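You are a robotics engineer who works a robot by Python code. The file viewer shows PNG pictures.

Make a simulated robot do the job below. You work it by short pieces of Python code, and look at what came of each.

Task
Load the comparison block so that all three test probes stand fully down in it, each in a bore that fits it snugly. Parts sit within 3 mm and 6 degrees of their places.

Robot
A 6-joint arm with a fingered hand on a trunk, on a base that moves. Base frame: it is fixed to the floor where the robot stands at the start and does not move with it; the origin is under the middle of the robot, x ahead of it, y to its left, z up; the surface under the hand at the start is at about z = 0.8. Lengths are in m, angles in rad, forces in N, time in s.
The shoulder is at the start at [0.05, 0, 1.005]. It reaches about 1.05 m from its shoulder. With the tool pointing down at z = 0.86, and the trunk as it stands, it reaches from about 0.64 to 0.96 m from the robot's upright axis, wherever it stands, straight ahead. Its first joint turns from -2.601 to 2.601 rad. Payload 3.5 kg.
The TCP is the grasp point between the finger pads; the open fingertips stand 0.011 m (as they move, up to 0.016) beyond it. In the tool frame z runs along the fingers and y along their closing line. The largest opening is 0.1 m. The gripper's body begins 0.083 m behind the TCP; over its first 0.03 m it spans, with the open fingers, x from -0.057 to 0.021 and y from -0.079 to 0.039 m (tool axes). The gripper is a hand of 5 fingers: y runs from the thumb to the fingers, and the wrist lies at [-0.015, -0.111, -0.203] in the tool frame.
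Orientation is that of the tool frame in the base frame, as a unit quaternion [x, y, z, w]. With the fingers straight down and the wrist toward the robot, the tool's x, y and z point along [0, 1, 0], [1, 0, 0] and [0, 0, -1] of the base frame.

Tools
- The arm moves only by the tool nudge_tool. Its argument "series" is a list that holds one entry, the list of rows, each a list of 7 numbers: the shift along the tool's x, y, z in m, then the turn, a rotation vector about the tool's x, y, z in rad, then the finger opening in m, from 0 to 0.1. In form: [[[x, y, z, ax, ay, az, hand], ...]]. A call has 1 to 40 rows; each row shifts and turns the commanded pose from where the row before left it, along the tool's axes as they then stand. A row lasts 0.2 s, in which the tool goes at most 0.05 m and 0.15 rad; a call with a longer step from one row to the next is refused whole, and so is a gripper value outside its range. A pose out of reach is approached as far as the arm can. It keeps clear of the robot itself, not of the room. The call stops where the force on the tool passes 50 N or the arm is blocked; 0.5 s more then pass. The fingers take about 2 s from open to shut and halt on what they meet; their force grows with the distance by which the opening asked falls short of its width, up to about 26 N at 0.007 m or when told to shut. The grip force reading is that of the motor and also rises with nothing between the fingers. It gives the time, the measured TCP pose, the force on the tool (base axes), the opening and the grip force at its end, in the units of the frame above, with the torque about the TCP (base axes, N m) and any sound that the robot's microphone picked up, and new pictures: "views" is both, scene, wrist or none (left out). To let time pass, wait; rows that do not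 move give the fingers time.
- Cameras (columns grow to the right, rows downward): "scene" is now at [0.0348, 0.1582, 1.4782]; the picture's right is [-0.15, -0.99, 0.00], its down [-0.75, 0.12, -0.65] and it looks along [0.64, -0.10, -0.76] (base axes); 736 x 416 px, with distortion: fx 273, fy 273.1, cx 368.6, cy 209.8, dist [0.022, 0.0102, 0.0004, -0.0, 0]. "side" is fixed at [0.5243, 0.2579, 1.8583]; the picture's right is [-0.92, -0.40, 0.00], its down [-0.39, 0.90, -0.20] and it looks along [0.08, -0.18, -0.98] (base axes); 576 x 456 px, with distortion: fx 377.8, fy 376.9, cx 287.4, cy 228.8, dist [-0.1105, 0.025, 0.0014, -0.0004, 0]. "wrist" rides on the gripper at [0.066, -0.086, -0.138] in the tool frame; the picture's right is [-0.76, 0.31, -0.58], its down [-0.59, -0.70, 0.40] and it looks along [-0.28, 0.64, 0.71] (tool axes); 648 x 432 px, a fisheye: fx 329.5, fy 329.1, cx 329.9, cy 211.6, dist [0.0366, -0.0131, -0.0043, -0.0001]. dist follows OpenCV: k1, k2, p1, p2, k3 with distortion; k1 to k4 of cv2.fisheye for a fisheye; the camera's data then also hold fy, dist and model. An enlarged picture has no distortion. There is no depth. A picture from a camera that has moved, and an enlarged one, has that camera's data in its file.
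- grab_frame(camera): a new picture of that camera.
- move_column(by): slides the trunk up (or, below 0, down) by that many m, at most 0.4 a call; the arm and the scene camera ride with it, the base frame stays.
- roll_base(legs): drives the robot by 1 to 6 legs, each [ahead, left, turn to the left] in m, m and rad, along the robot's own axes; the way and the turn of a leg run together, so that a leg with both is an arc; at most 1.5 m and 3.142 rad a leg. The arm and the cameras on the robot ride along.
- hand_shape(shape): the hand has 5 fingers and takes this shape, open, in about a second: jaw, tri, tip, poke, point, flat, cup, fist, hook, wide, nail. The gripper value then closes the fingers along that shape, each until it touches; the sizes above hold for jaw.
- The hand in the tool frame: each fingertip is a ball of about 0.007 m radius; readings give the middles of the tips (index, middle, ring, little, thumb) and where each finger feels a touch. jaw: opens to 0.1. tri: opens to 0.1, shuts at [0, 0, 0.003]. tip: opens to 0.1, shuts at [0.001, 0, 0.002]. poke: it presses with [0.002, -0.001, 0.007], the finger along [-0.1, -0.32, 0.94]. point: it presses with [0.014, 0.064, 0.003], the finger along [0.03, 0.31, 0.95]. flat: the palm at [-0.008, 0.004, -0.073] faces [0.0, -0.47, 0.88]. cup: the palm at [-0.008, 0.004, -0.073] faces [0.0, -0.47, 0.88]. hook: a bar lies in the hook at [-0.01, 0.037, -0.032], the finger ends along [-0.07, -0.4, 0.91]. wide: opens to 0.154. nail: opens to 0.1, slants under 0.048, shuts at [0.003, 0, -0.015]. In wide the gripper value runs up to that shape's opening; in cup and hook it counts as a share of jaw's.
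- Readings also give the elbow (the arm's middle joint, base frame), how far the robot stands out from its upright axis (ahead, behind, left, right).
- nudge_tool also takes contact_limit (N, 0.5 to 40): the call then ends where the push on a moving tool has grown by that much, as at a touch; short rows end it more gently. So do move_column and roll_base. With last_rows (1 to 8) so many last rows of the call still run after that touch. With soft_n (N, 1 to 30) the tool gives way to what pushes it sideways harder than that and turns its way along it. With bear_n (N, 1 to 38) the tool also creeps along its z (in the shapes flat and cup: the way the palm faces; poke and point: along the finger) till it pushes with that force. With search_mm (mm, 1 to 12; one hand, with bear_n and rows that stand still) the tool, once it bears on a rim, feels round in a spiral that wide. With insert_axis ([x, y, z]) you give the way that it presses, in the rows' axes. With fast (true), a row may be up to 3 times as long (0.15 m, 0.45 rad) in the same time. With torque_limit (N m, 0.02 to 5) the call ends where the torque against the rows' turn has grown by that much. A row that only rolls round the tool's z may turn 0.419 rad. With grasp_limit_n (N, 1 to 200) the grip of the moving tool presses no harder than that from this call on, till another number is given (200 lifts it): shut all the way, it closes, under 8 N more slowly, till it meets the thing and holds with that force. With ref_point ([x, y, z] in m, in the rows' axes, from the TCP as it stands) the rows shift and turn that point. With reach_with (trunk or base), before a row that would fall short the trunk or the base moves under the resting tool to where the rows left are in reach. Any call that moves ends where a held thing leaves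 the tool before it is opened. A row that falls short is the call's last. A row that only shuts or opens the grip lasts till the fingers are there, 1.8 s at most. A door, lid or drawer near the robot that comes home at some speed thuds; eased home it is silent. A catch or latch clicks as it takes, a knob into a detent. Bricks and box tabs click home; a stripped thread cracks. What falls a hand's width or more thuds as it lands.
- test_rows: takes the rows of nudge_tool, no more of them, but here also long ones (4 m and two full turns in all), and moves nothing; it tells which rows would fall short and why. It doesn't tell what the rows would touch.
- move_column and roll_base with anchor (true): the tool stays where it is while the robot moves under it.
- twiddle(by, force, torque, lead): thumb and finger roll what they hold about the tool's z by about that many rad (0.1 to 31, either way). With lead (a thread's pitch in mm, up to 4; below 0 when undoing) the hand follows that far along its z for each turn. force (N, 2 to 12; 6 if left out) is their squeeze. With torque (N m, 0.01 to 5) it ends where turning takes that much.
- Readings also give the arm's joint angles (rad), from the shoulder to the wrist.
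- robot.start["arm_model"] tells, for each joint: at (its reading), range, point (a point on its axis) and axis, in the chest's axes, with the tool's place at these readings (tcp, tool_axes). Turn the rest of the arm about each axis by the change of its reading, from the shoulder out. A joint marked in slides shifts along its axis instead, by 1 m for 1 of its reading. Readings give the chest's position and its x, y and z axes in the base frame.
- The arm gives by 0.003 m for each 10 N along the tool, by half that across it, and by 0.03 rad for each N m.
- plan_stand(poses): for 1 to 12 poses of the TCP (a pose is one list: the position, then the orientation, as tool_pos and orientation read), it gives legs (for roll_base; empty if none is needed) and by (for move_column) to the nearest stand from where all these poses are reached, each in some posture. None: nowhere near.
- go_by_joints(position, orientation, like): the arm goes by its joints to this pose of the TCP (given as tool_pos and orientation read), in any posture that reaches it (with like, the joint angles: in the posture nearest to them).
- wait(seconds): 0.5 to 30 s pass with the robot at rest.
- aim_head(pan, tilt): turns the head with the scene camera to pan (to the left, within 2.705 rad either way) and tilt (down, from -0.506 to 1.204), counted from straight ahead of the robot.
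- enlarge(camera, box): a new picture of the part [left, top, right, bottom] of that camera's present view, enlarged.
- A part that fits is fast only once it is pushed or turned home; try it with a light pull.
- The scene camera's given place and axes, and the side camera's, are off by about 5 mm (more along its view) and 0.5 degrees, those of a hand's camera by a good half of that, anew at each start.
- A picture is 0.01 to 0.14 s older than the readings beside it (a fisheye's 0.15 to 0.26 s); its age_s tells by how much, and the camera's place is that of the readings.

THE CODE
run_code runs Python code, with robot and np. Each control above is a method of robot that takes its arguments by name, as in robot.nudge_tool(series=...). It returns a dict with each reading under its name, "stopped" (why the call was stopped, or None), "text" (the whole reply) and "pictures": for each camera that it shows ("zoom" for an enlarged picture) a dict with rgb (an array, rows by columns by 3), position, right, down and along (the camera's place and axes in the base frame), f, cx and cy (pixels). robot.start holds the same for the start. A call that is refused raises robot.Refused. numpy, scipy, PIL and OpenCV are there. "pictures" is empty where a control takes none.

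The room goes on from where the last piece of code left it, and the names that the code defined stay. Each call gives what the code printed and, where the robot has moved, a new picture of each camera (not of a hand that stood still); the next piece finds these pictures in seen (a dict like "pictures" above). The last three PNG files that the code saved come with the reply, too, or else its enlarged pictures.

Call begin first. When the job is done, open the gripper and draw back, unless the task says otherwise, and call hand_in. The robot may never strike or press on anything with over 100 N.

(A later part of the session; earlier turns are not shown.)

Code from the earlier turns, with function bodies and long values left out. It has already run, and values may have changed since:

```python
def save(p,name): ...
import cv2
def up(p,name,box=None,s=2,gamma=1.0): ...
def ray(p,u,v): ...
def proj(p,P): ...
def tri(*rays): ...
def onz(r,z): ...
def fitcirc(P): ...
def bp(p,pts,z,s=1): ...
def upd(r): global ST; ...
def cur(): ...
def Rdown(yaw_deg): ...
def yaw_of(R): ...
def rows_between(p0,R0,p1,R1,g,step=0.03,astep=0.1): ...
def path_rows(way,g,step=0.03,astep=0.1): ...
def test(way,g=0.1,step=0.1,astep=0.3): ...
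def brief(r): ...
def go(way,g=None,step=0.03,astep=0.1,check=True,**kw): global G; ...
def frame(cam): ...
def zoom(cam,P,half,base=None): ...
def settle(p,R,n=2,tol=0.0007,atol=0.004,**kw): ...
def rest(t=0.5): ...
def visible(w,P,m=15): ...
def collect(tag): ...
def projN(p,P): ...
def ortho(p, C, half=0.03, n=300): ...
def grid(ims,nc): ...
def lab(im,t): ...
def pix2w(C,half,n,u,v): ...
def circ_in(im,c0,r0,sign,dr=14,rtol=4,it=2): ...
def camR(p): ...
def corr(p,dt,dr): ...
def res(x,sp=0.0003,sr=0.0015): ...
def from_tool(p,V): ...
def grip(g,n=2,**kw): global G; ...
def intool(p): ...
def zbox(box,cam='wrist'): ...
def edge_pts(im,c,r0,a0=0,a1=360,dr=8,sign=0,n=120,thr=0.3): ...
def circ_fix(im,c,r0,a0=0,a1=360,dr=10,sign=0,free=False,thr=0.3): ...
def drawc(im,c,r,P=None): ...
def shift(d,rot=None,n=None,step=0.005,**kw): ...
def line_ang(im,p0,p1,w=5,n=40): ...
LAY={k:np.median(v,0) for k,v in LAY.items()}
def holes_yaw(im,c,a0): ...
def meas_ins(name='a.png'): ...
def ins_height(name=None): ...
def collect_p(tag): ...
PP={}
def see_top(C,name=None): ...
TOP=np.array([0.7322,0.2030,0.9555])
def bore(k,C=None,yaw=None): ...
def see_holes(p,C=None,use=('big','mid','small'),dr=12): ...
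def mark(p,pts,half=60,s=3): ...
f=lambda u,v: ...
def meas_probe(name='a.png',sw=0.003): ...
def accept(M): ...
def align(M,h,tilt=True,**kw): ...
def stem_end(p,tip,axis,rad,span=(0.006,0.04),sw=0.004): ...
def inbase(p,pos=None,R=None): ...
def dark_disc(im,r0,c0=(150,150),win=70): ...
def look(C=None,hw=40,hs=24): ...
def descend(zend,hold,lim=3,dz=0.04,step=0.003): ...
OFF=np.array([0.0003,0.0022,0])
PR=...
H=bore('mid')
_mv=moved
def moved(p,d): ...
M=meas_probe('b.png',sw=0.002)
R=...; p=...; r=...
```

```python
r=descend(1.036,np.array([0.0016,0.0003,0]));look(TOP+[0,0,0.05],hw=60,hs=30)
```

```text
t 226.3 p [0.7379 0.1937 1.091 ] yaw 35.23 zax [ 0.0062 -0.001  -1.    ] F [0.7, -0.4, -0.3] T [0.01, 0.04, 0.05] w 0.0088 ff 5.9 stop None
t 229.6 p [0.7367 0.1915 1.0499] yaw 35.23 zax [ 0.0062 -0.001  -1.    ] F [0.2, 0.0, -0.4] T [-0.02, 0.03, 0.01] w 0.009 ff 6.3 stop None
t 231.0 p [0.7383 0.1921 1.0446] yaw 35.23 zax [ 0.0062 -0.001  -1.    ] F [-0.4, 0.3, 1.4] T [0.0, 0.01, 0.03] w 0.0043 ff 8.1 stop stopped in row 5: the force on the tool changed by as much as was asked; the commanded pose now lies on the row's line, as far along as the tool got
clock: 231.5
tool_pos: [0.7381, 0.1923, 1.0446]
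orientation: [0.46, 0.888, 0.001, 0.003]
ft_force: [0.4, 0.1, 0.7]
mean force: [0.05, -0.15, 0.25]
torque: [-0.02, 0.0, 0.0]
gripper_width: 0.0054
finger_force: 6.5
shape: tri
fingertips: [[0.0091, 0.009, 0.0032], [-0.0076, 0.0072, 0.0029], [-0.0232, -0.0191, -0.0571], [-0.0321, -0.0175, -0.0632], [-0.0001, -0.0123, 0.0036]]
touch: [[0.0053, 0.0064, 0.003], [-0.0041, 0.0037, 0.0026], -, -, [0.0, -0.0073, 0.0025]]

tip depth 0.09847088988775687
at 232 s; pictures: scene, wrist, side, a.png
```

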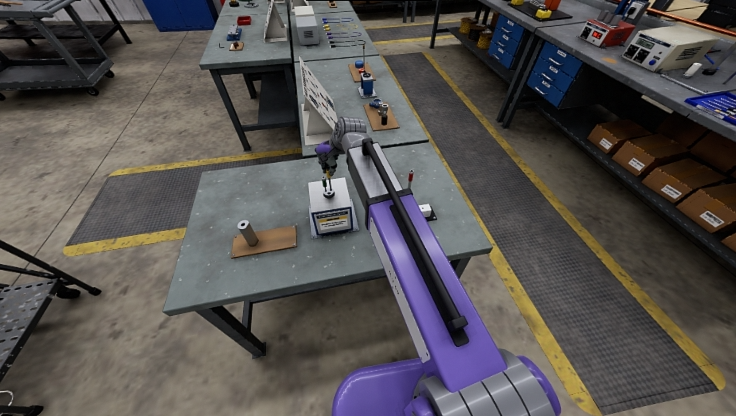

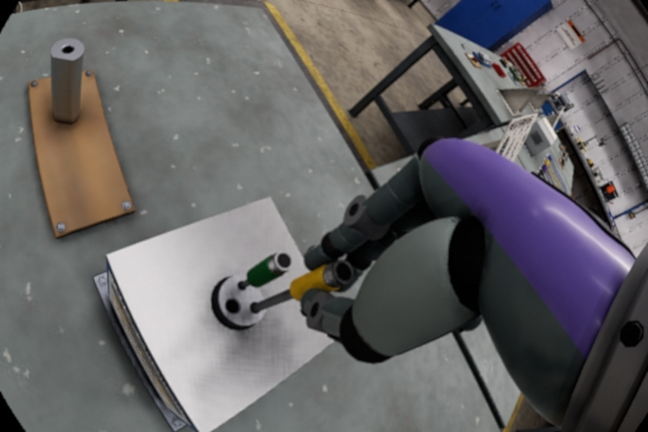

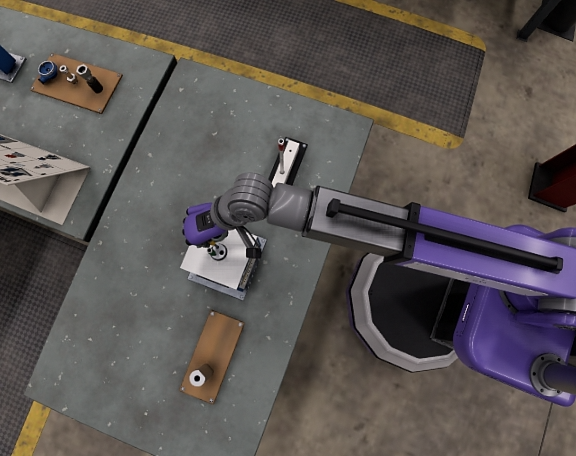

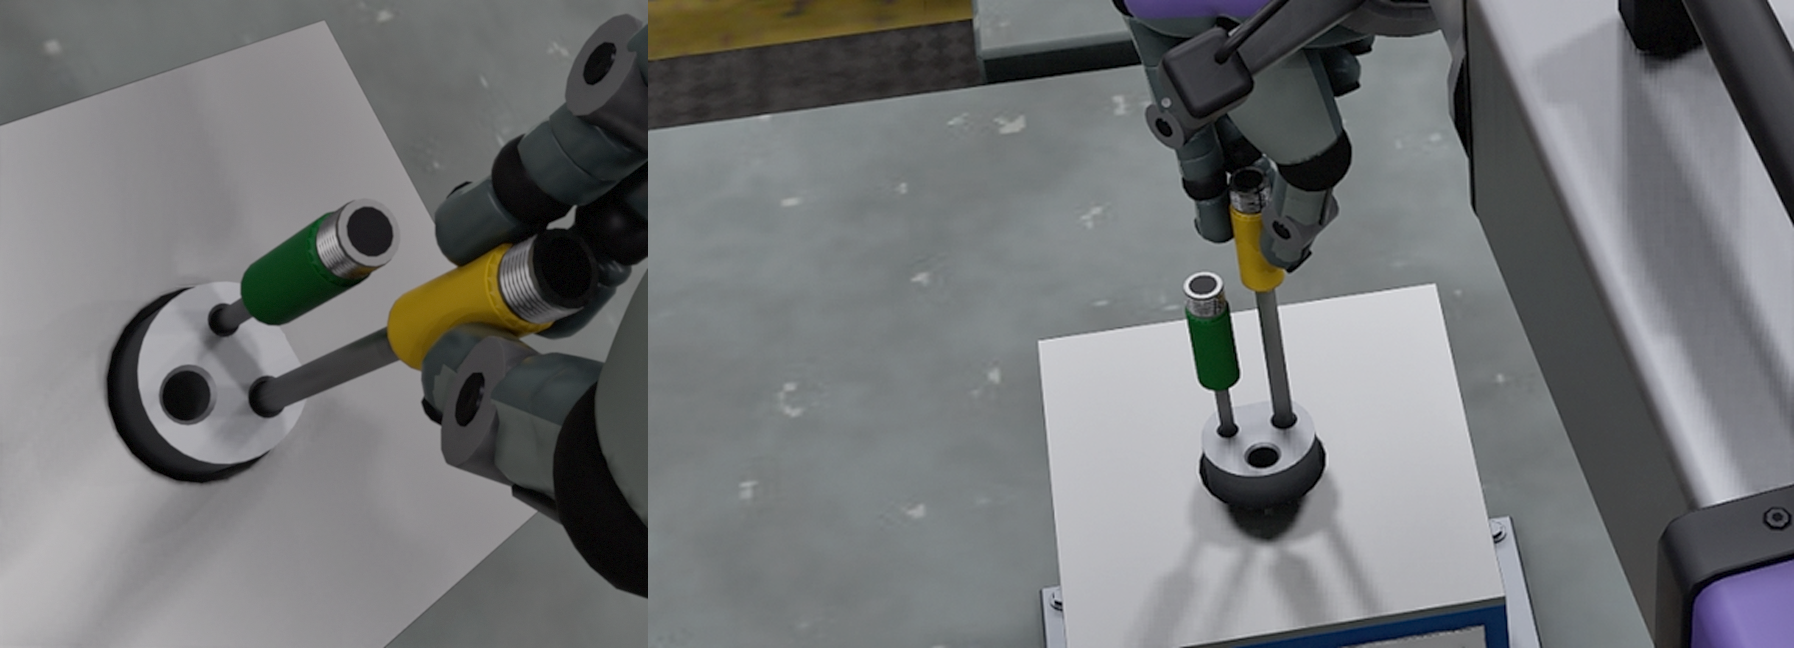

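```python
r=grip(0.02,n=2);r=grip(0.034,n=1);brief(r)
p,R=cur();go([(p+[0,0,0.05],R)],step=0.008,contact_limit=3);r=rest()
Ty=see_top(bore('mid')+[0,0,0.105])
R=Rdown(35);T=PP['rtop']
go([([p[0],p[1],1.13],R),([T[0]-0.001,T[1]-0.001,1.13],R)],step=0.02)
go([(T-R.apply(OFF)+[0,0,0.022],R)],step=0.01,contact_limit=3);r=rest()
T=see_top(PP['rtop'])
if np.linalg.norm(T-PP['rtop'])<0.004:
    go([(T-R.apply(OFF)+[0,0,-0.016],R)],step=0.005,contact_limit=2);r=rest();brief(r);print(r.get('touch'))
    T=see_top(T,'a.png')
up(zoom('scene',PP['rtop'],35),'b.png',s=1.4,gamma=0.7)
```

```text
t 234.2 p [0.7381 0.1923 1.0445] yaw 35.23 zax [ 0.0062 -0.001  -1.    ] F [-0.6, 0.2, 0.4] T [0.0, 0.01, 0.0] w 0.0316 ff 0.0 stop None
t 236.6 p [0.7381 0.1935 1.0937] yaw 35.23 zax [-0.0009 -0.0018 -1.    ] F [-0.1, 0.8, 0.0] T [0.0, -0.01, -0.01] w 0.0317 ff 0.0 stop None
top [0.7381 0.195  1.0605] r 4.42 err 0.65 in tool [0.0013 0.0009 0.0331]
t 241.3 p [ 0.6863 -0.083   1.1322] yaw 35.23 zax [ 0.  0. -1.] F [-0.1, -0.1, 0.8] T [0.01, -0.01, -0.03] w 0.0317 ff 0.0 stop None
t 244.1 p [ 0.688  -0.0829  1.0705] yaw 34.82 zax [-0.0009 -0.0018 -1.    ] F [0.7, 0.4, 0.1] T [0.0, -0.02, -0.02] w 0.0317 ff 0.1 stop None
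top [ 0.6891 -0.081   1.0511] r 4.38 err 0.58 in tool [0.0008 0.0023 0.0198]
t 246.6 p [ 0.6867 -0.0809  1.033 ] yaw 34.82 zax [-0.0009 -0.0018 -1.    ] F [-0.2, 0.2, -0.5] T [-0.01, -0.02, -0.02] w 0.0317 ff 0.1 stop None
t 247.1 p [ 0.6868 -0.081   1.0332] yaw 34.82 zax [-0.0009 -0.0018 -1.    ] F [0.1, 0.6, 0.1] T [-0.04, 0.02, 0.02] w 0.0317 ff 0.1 stop None
None
top [ 0.6874 -0.0802  1.0511] r 4.41 err 0.72 in tool [ 0.0003  0.0009 -0.0179]
at 247 s; pictures: scene, wrist, side, a.png, b.png
```

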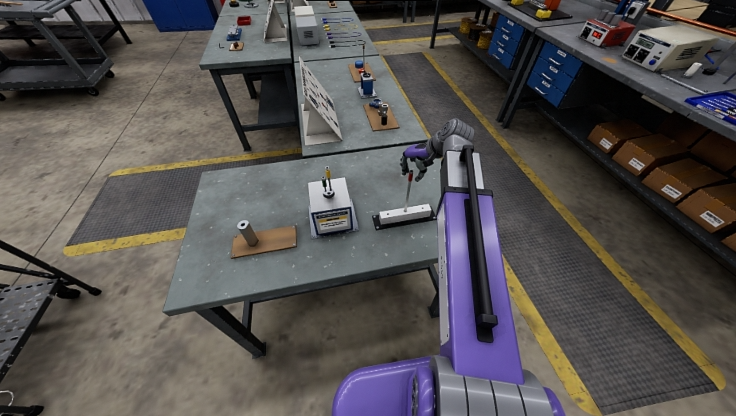

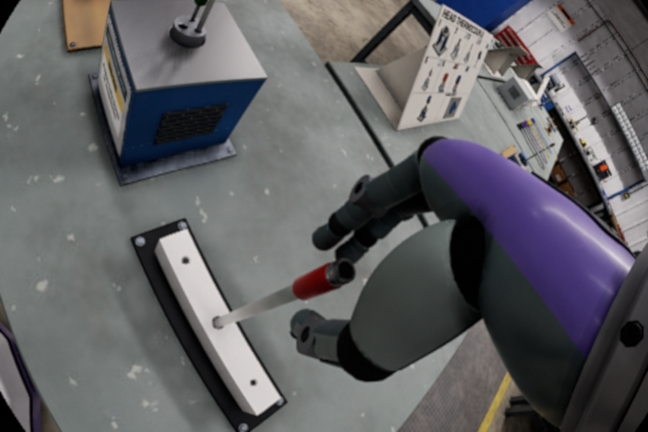

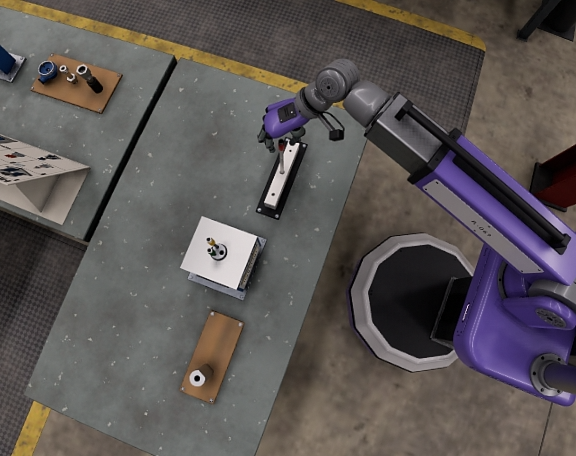

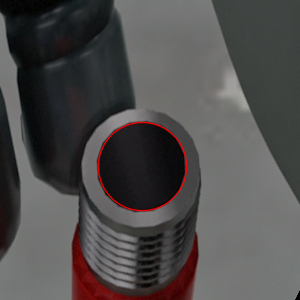

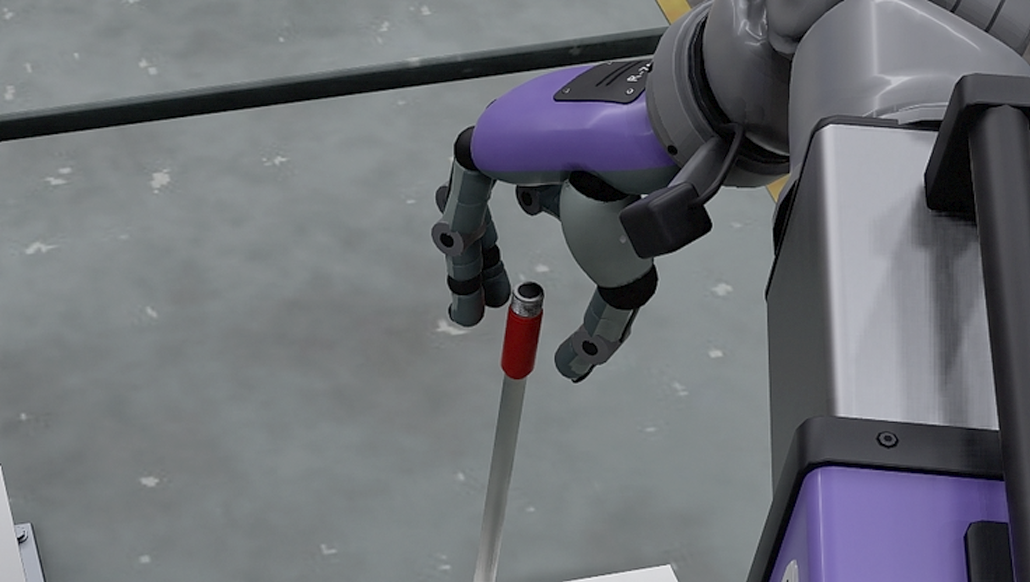

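```python
r=grip(0.024,n=1)
r=grip(0.0,n=4,grasp_limit_n=6);r=rest(1.0);brief(r);print(r['fingertips'],r.get('touch'))
r=grip(0.0,n=3,grasp_limit_n=10);brief(r);print(r['fingertips'],r.get('touch'))
if r.get('touch') and all(r['touch'][i] is not None for i in(0,1,4)):
    r=shift([0,0,0.055],step=0.004,contact_limit=5);r=rest(1.0);print(r['text'].split('joint angles')[0])
up(zbox([175,225,370,355]),'a.png',s=1.4,gamma=0.7)
up(zoom('scene',[0.688,-0.08,0.97],42),'b.png',s=1.5,gamma=0.7)
```

```text
t 251.0 p [ 0.6868 -0.081   1.0329] yaw 34.82 zax [-0.0009 -0.0018 -1.    ] F [-0.4, 0.5, -0.5] T [-0.02, -0.02, 0.01] w 0.008 ff 5.8 stop None
[[0.0089, 0.0124, 0.0033], [-0.0087, 0.0058, 0.0036], [-0.0231, -0.019, -0.0537], [-0.0319, -0.0171, -0.0608], [-0.0003, -0.011, 0.0029]] [[0.0057, 0.0069, 0.0028], [-0.0047, 0.0046, 0.0045], None, None, [0.0011, -0.0052, 0.0042]]
t 252.2 p [ 0.6868 -0.081   1.033 ] yaw 34.82 zax [-0.0009 -0.0018 -1.    ] F [-0.3, 0.2, -0.1] T [0.02, 0.01, 0.0] w 0.0062 ff 7.1 stop None
[[0.0089, 0.0124, 0.0033], [-0.0084, 0.0024, 0.003], [-0.0235, -0.019, -0.0548], [-0.0311, -0.0172, -0.063], [-0.0001, -0.0098, 0.0028]] [[0.0062, 0.0082, 0.0031], [-0.0042, 0.0044, 0.0015], None, None, [0.0016, -0.0036, 0.0021]]
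t 255.5 p [ 0.6879 -0.082   1.0897] yaw 34.82 zax [-0.0009 -0.0018 -1.    ] F [-0.5, 0.2, -0.3] T [-0.01, 0.02, -0.01] w 0.0042 ff 9.9 stop None
clock: 256.5
tool_pos: [0.6879, -0.0818, 1.0895]
orientation: [0.463, 0.886, -0.001, 0.0]
ft_force: [0.6, -0.2, -2.2]
mean force: [0.1, -0.04, -1.16]
torque: [0.0, -0.02, 0.0]
gripper_width: 0.003
finger_force: 10.2
shape: tri
fingertips: [[0.0094, 0.0108, 0.0024], [-0.0089, 0.0028, 0.0034], [-0.0235, -0.019, -0.0548], [-0.0311, -0.0172, -0.063], [-0.0001, -0.01, 0.0029]]
touch: [[0.0062, 0.0084, 0.0027], [-0.0039, 0.004, 0.0022], -, -, [0.0008, -0.0042, 0.003]]
at 256 s; pictures: scene, wrist, side, a.png, b.png
```

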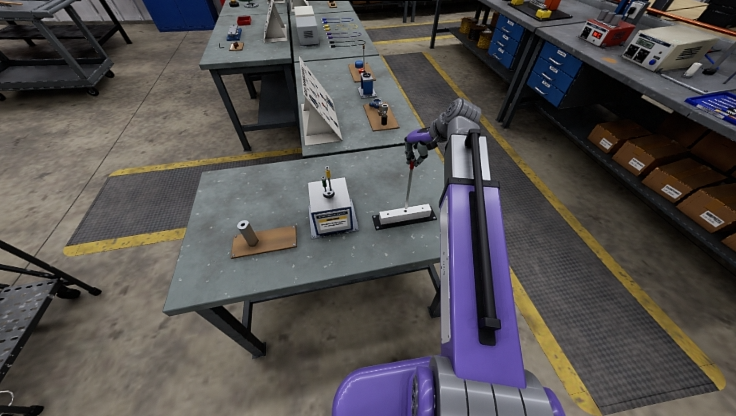

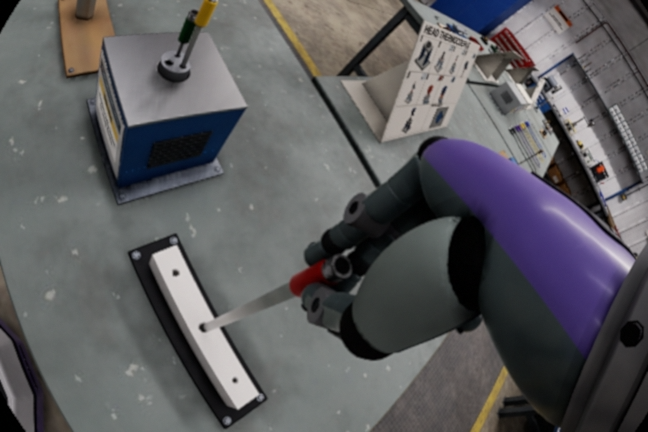

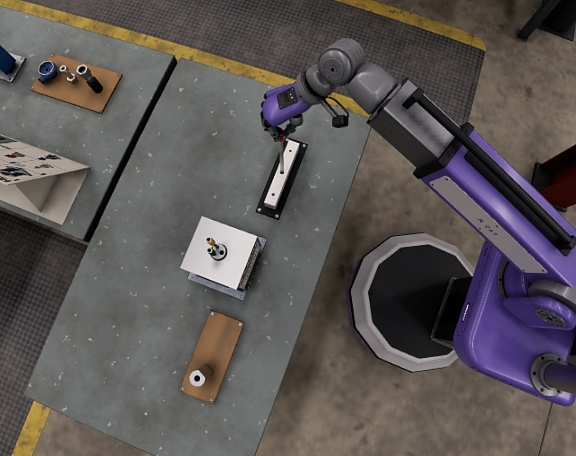

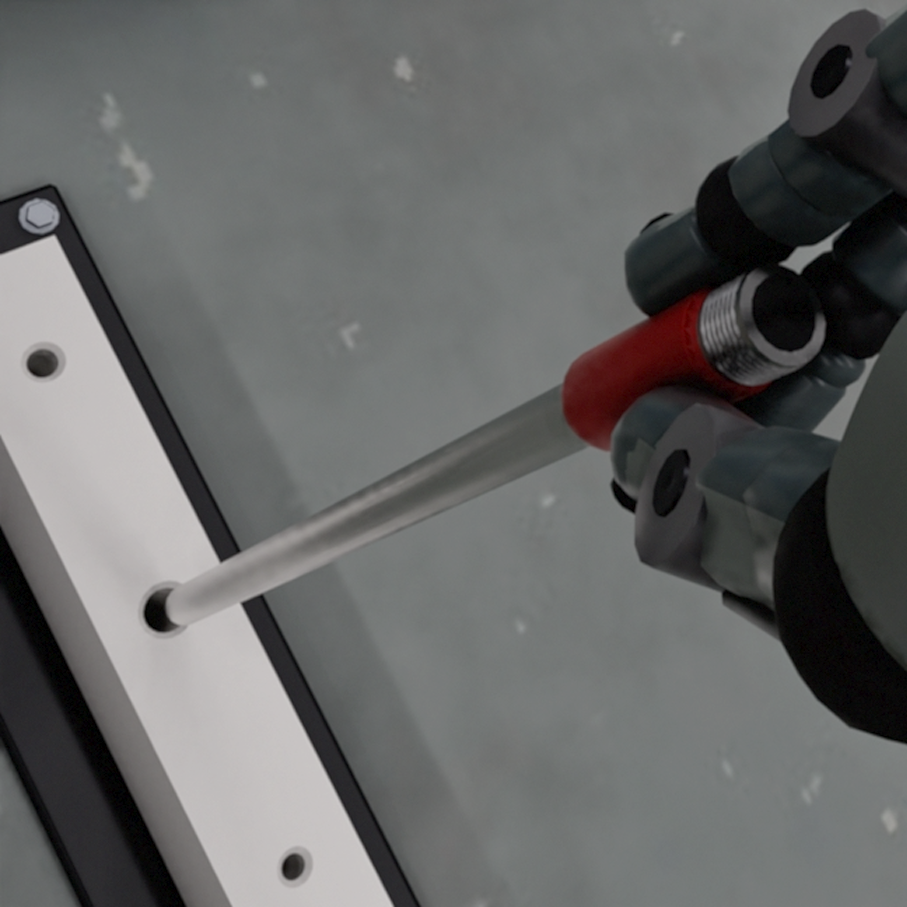

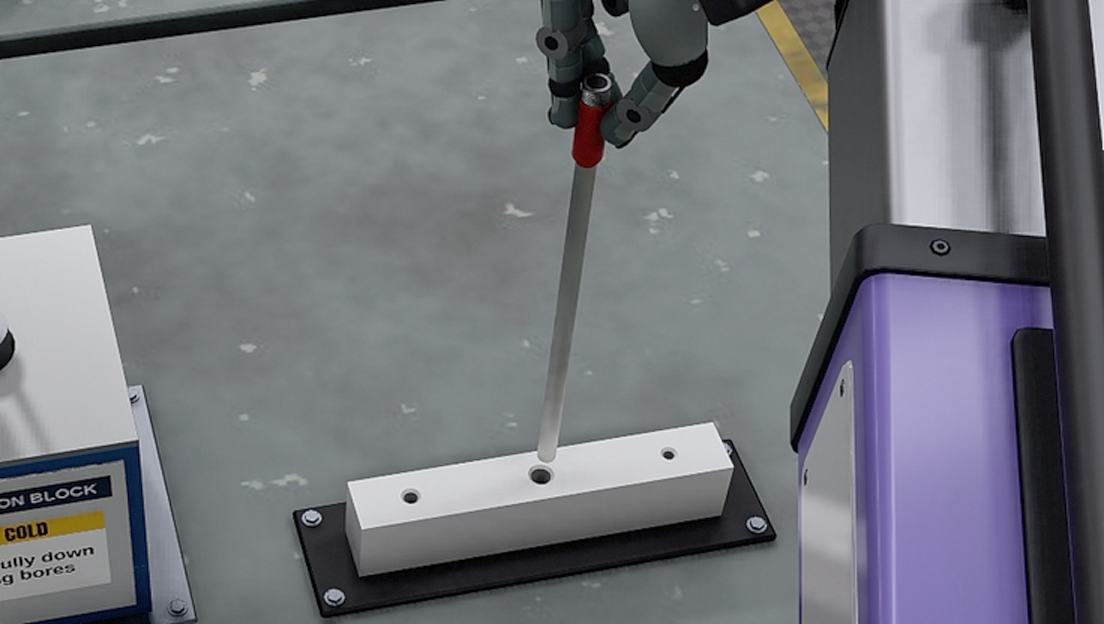

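```python
BB=[285,235,365,305]
a=zbox(BB);r=rest(2.0);b=zbox(BB);print(r['fingertips'],r['touch'],r['gripper_width'],r['finger_force'])
p,R=cur();go([([p[0],p[1],1.13],R)],step=0.008);r=rest(1.0);c=zbox(BB);print(r['fingertips'],r['touch'],r['gripper_width'],r['finger_force'])
up({'rgb':np.hstack([a['rgb'],b['rgb'],c['rgb']])},'a.png',s=0.95,gamma=0.6)
```

```text
[[0.0094, 0.0108, 0.0024], [-0.0089, 0.0028, 0.0034], [-0.0235, -0.019, -0.0548], [-0.0311, -0.0172, -0.063], [-0.0001, -0.01, 0.0029]] [[0.0058, 0.0074, 0.003], [-0.0034, 0.0037, 0.0017], None, None, [0.0005, -0.0041, 0.0031]] 0.003 10.1
t 260.1 p [ 0.6881 -0.0808  1.1304] yaw 34.82 zax [-0.0009 -0.0018 -1.    ] F [-0.6, 0.2, -2.1] T [-0.02, 0.0, 0.01] w 0.003 ff 10.0 stop None
[[0.0099, 0.0116, 0.0036], [-0.0086, 0.0032, 0.0032], [-0.0235, -0.019, -0.0548], [-0.0311, -0.0172, -0.063], [0.0002, -0.0093, 0.0026]] [[0.0065, 0.0078, 0.0031], [-0.0038, 0.004, 0.0023], None, None, [0.001, -0.0042, 0.0036]] 0.0049 10.0
at 261 s; pictures: scene, wrist, side, a.png
```

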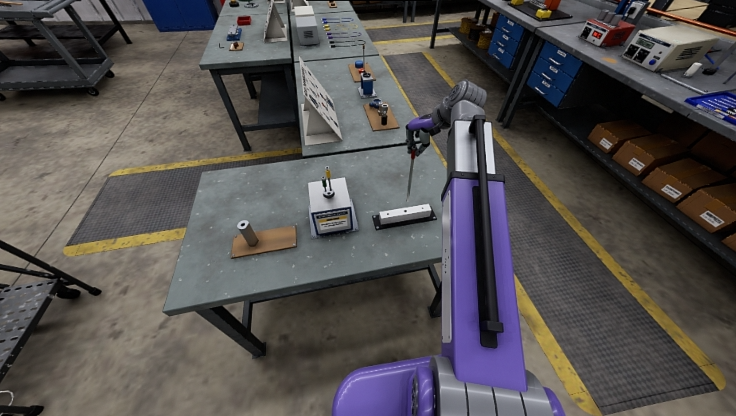

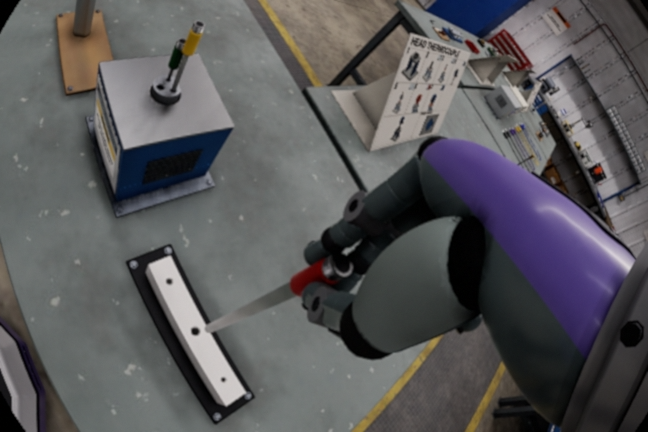

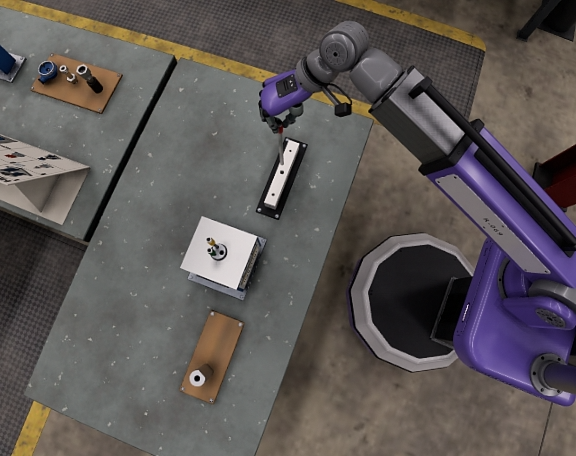

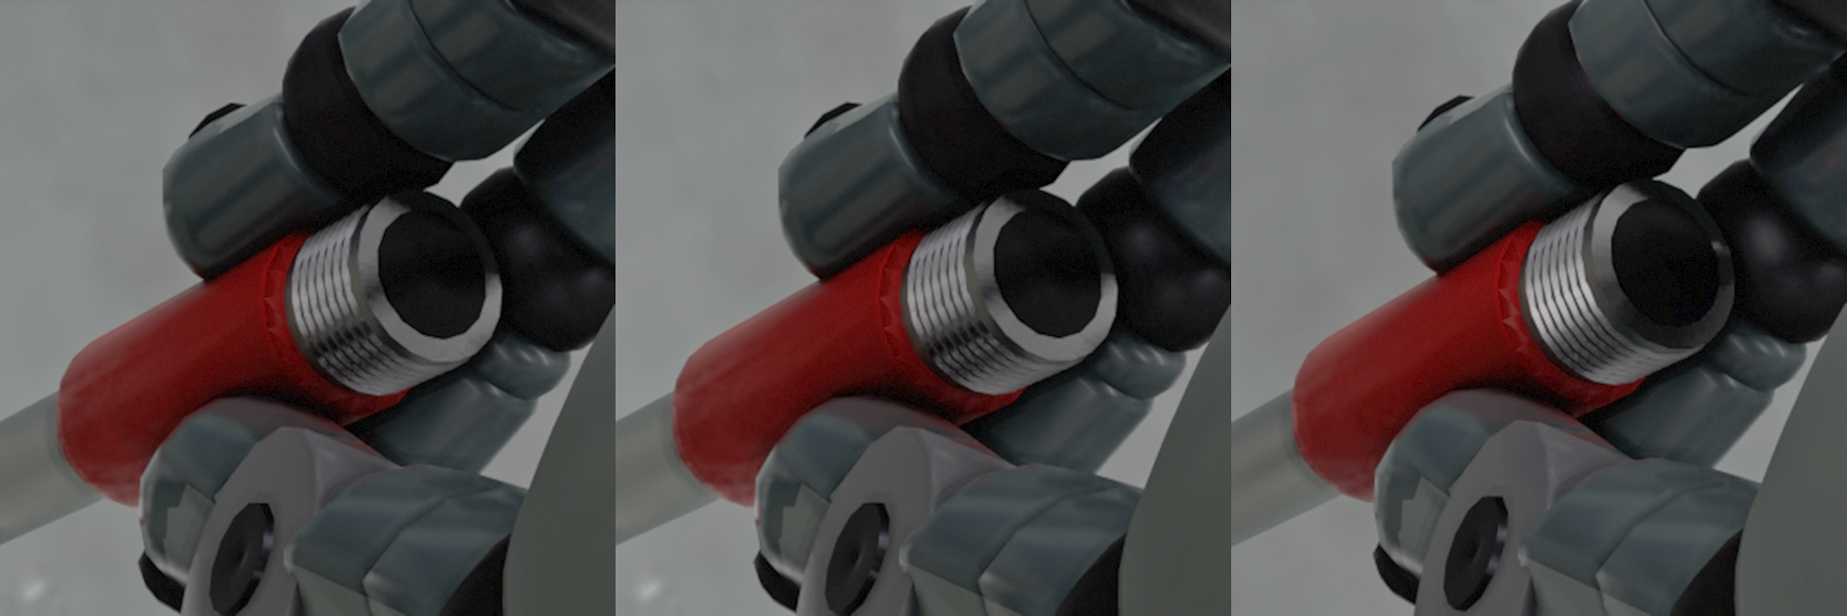

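```python
PR={'k':'big','rad':0.00475,'L':0.245,'tip':np.array([0.002,0.001,0.2265]),'top':np.array([0.002,0.003,-0.0185]),'use':('big',)}
p,R=cur();R=Rdown(35);H=bore('big')
go([([p[0],p[1],1.235],R)],step=0.012)
go([([H[0]-0.035,H[1]-0.003,1.235],R)],step=0.012)
go([([H[0]-0.012,H[1]-0.003,1.21],R)],step=0.006,contact_limit=2);r=rest(1.0);print(r['text'].split('joint angles')[0])
look(TOP+[0,0,0.03],hw=45,hs=30)
```

```text
t 263.3 p [ 0.6876 -0.0833  1.2352] yaw 35.23 zax [ 0.0028  0.0053 -1.    ] F [0.5, 0.3, -1.3] T [-0.02, 0.0, -0.02] w 0.0049 ff 10.3 stop None
t 269.3 p [0.6898 0.2005 1.235 ] yaw 34.97 zax [-0.0027 -0.0008 -1.    ] F [0.4, -0.3, -0.4] T [0.01, -0.01, -0.01] w 0.0049 ff 9.8 stop None
t 271.0 p [0.7102 0.1984 1.2102] yaw 35.08 zax [ 0.0044 -0.0045 -1.    ] F [0.0, -0.4, -0.8] T [0.03, -0.04, -0.05] w 0.0049 ff 10.4 stop None
clock: 272.0
tool_pos: [0.71, 0.1983, 1.2105]
orientation: [0.461, 0.887, -0.001, 0.003]
ft_force: [0.4, 0.4, -1.6]
mean force: [-0.01, -0.07, -0.97]
torque: [-0.01, 0.0, -0.03]
gripper_width: 0.0049
finger_force: 9.7
shape: tri
fingertips: [[0.0099, 0.0116, 0.0036], [-0.0086, 0.0032, 0.0032], [-0.0235, -0.019, -0.0548], [-0.0311, -0.0172, -0.063], [-0.0005, -0.0094, 0.0018]]
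touch: [[0.0061, 0.0086, 0.0025], [-0.0045, 0.0059, 0.0023], -, -, [0.0006, -0.004, 0.0028]]
at 272 s; pictures: scene, wrist, side, a.png
```

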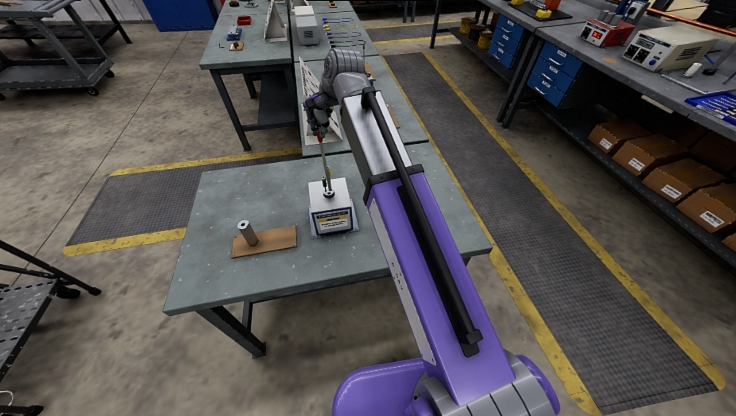

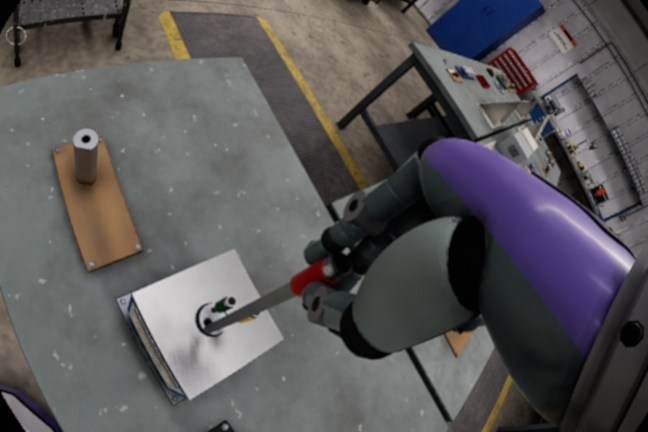

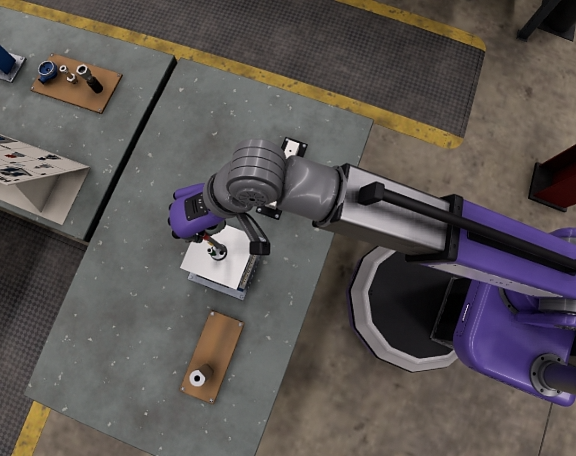

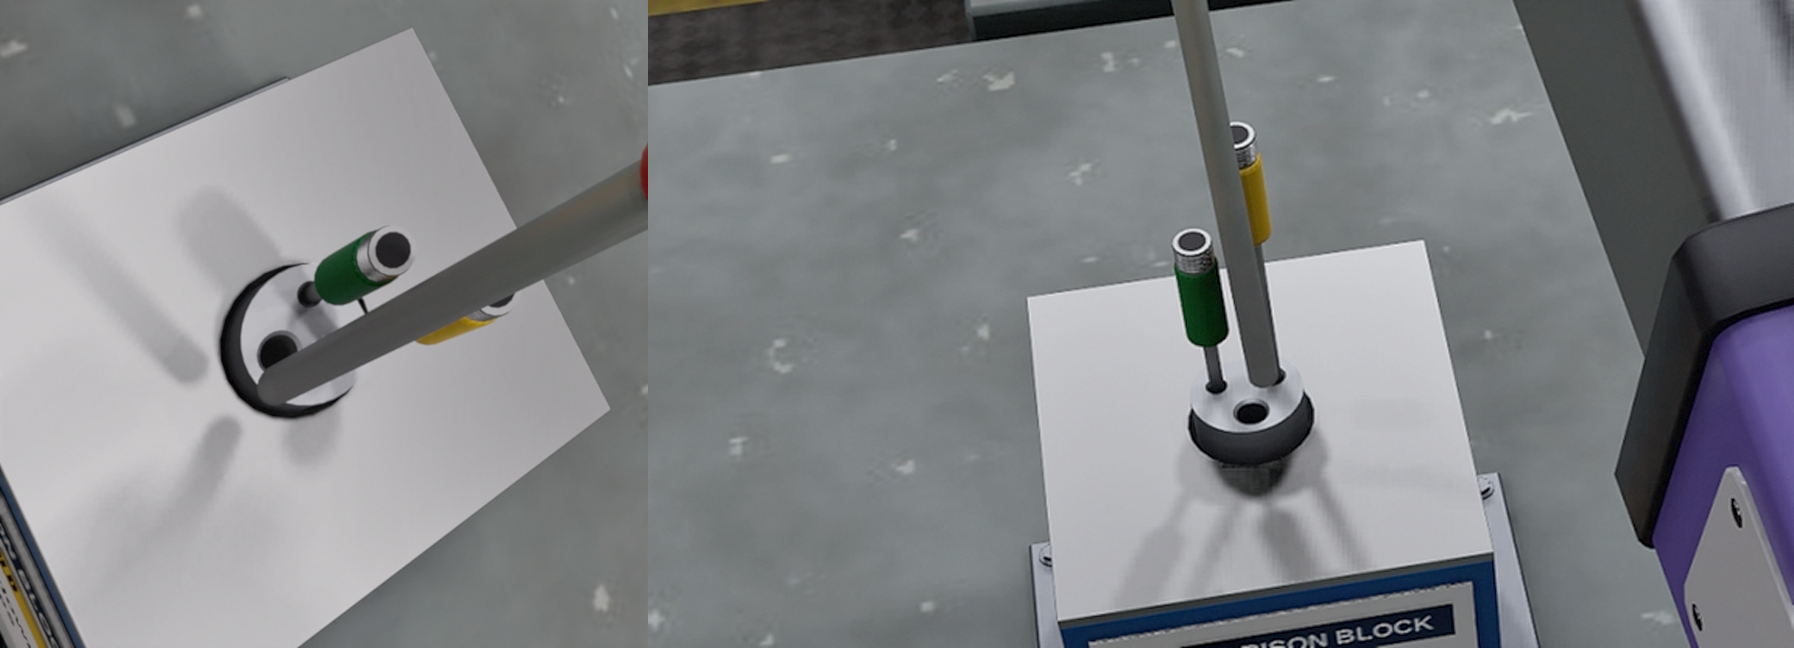

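```python
def see_holes(p,C=None,use=None):
    C=TOP if C is None else C
    im=ortho(p,C);c,rr,P=circ_fix(im,(150,150),94,25,155,dr=10,sign=-1)
    v=(bore('big')-TOP)*5000;e=np.array([-v[1],-v[0]]);hc,hr,P2=circ_fix(im,c+e,LAY['big'][2]*5,10,240,dr=3.5,sign=1,thr=0.2)
    o=drawc(im,c,rr,P);cv2.circle(o,(int(hc[0]*16),int(hc[1]*16)),int(hr*16),(255,0,0),1,cv2.LINE_AA,4)
    return pix2w(C,0.03,300,*((c+hc-e)/2)),np.abs(c-(hc-e))*0.2,o
zw=inbase(zoom('wrist',TOP+[0,0,0.03],45));zs=zoom('scene',TOP+[0,0,0.03],30)
cw,sd,o1=see_holes(zw);cs_,sd2,o2=see_holes(zs,TOP+[-0.0005,-0.0065,0]);print(cw,sd,cs_,sd2)
k=416/648
tip,e=tri(ray(moved(zw,TOP-cw),276,386),ray(moved(zs,TOP-cs_),(1265-648)*k,376*k));p,R=cur();print(tip,e);PR['tip']=R.inv().apply(tip-(p+TOP-cw));print(PR['tip'])
M=meas_probe(sw=0.002)
```

```text
[0.7328 0.2029 0.9555] [0.3675 0.1433] [0.7317 0.1964 0.9555] [0.3677 0.0655]
[0.7106 0.1954 0.9827] [6.561055743362151e-05, 6.561055743370322e-05]
[-0.0017 -0.001   0.2278]
tip-bore mm [-11.51  -6.7   26.63] pred [-11.84  -6.95  27.21] res 0.13 axis [-0.001   0.0284  0.9996] disc 1.47 4.32 sd 0.37 0.31 dw [-0.0006  0.0001  0.    ] ds [0.001  0.0066 0.    ]
   in tool [-0.0017 -0.0006  0.2284] [ 0.0026  0.0035 -0.0166]
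at 272 s; pictures: a.png
```

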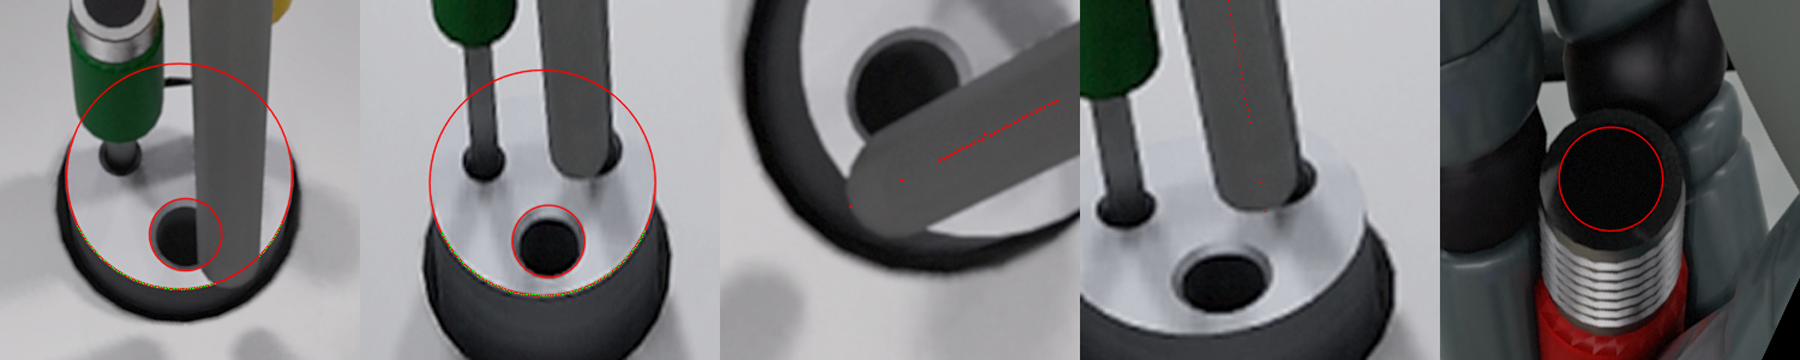

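```python
accept(M)
align(M,0.008,tilt=True,contact_limit=2);r=rest(1.0);M=meas_probe('b.png',sw=0.0025);look(TOP+[0,0,0.03],hw=40,hs=26)
```

```text
t 273.6 p [0.7213 0.1991 1.1912] yaw 34.97 zax [ 0.0013  0.0241 -0.9997] F [-0.3, -0.2, -0.9] T [0.0, -0.01, -0.03] w 0.0048 ff 10.1 stop None
tip-bore mm [ 1.57 -0.07  7.  ] pred [0.53 1.01 7.64] res 0.09 axis [0.     0.0042 1.    ] disc 1.99 4.31 sd 0.37 0.32 dw [0.0008 0.0003 0.    ] ds [0.0008 0.0068 0.    ]
   in tool [-0.0032 -0.0003  0.229 ] [ 0.0023  0.0039 -0.0159]
at 275 s; pictures: scene, wrist, side, b.png, a.png
```

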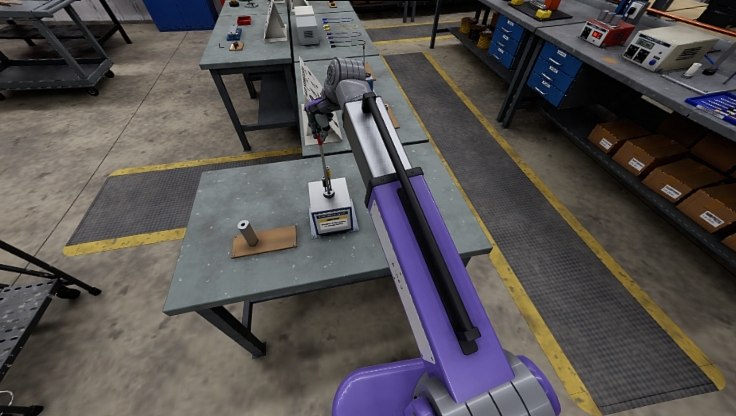

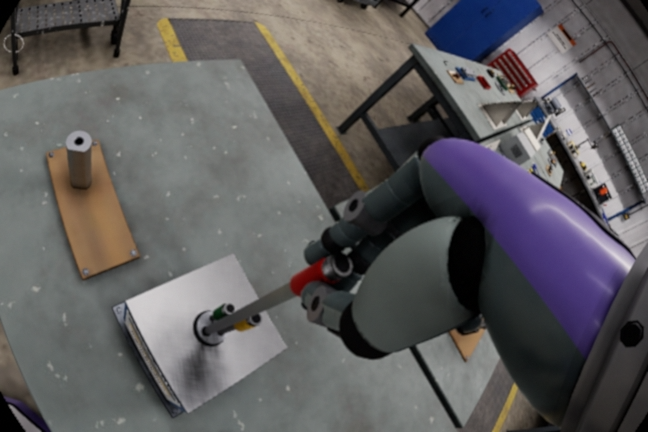

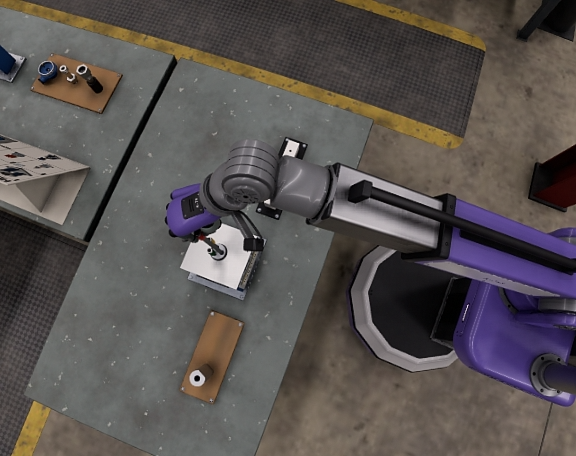

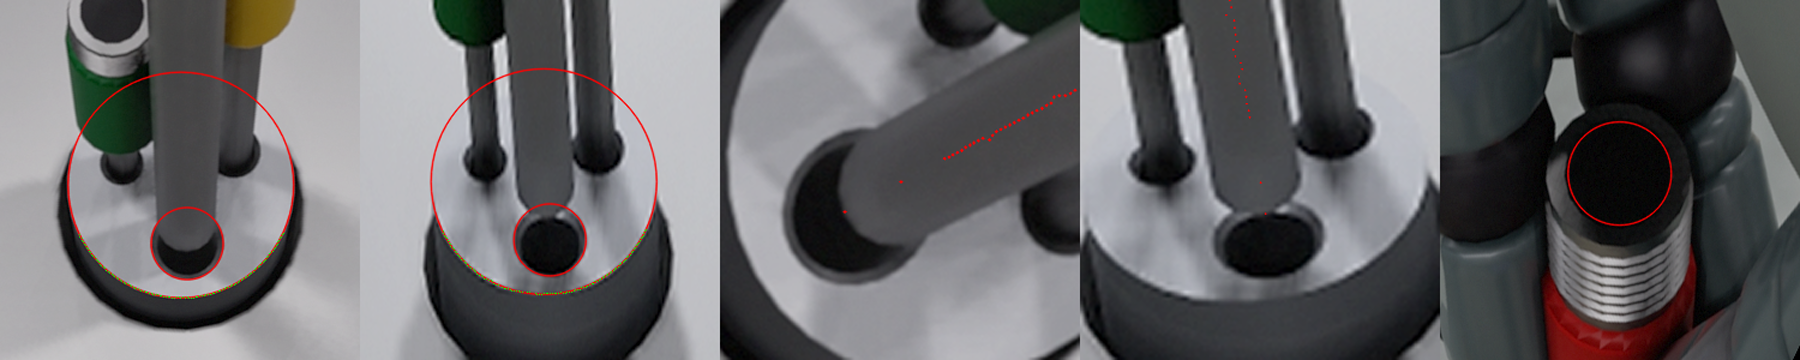

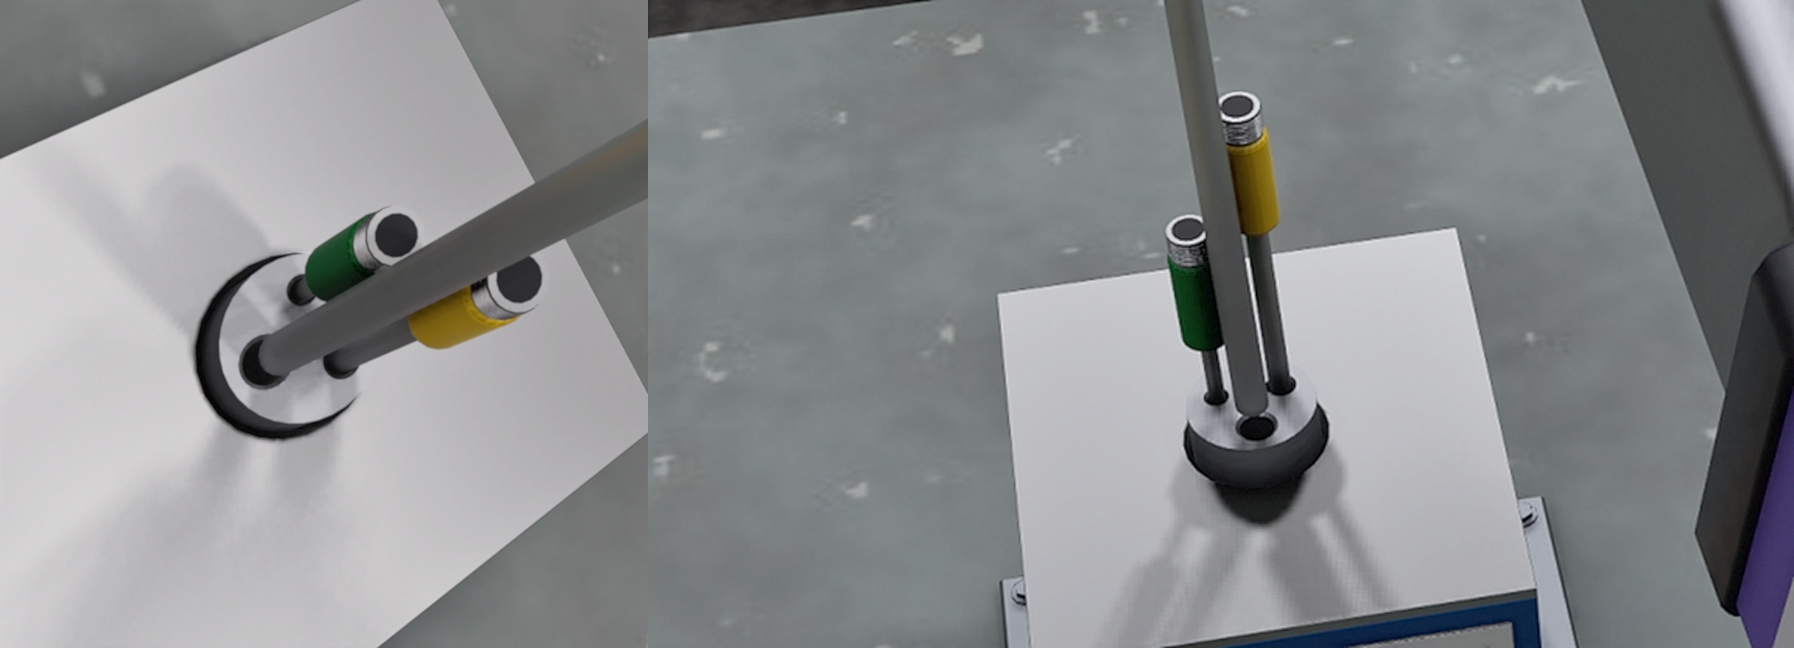

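```python
accept(M)
for i in range(3):
    align(M,0.005,tilt=False,contact_limit=2);r=rest(1.0);M=meas_probe(sw=0.002)
    if np.linalg.norm(M['e'][:2])<0.0007 or np.linalg.norm(M['tipT']-PR['tip'])>0.003: break
    accept(M)
```

```text
t 275.3 p [0.7202 0.1992 1.1868] yaw 35.07 zax [ 0.0013  0.0241 -0.9997] F [-0.1, 0.0, -0.7] T [0.0, 0.0, 0.02] w 0.0048 ff 10.2 stop None
tip-bore mm [-0.1  -0.13  4.99] pred [ 0.55 -0.3   2.5 ] res 0.14 axis [-0.0065  0.0036  1.    ] disc 1.95 4.32 sd 0.36 0.33 dw [ 0.0008 -0.0002  0.    ] ds [0.0007 0.0067 0.    ]
   in tool [-0.0027 -0.0007  0.2265] [ 0.0036  0.0021 -0.0184]
at 276 s; pictures: scene, wrist, side, a.png
```

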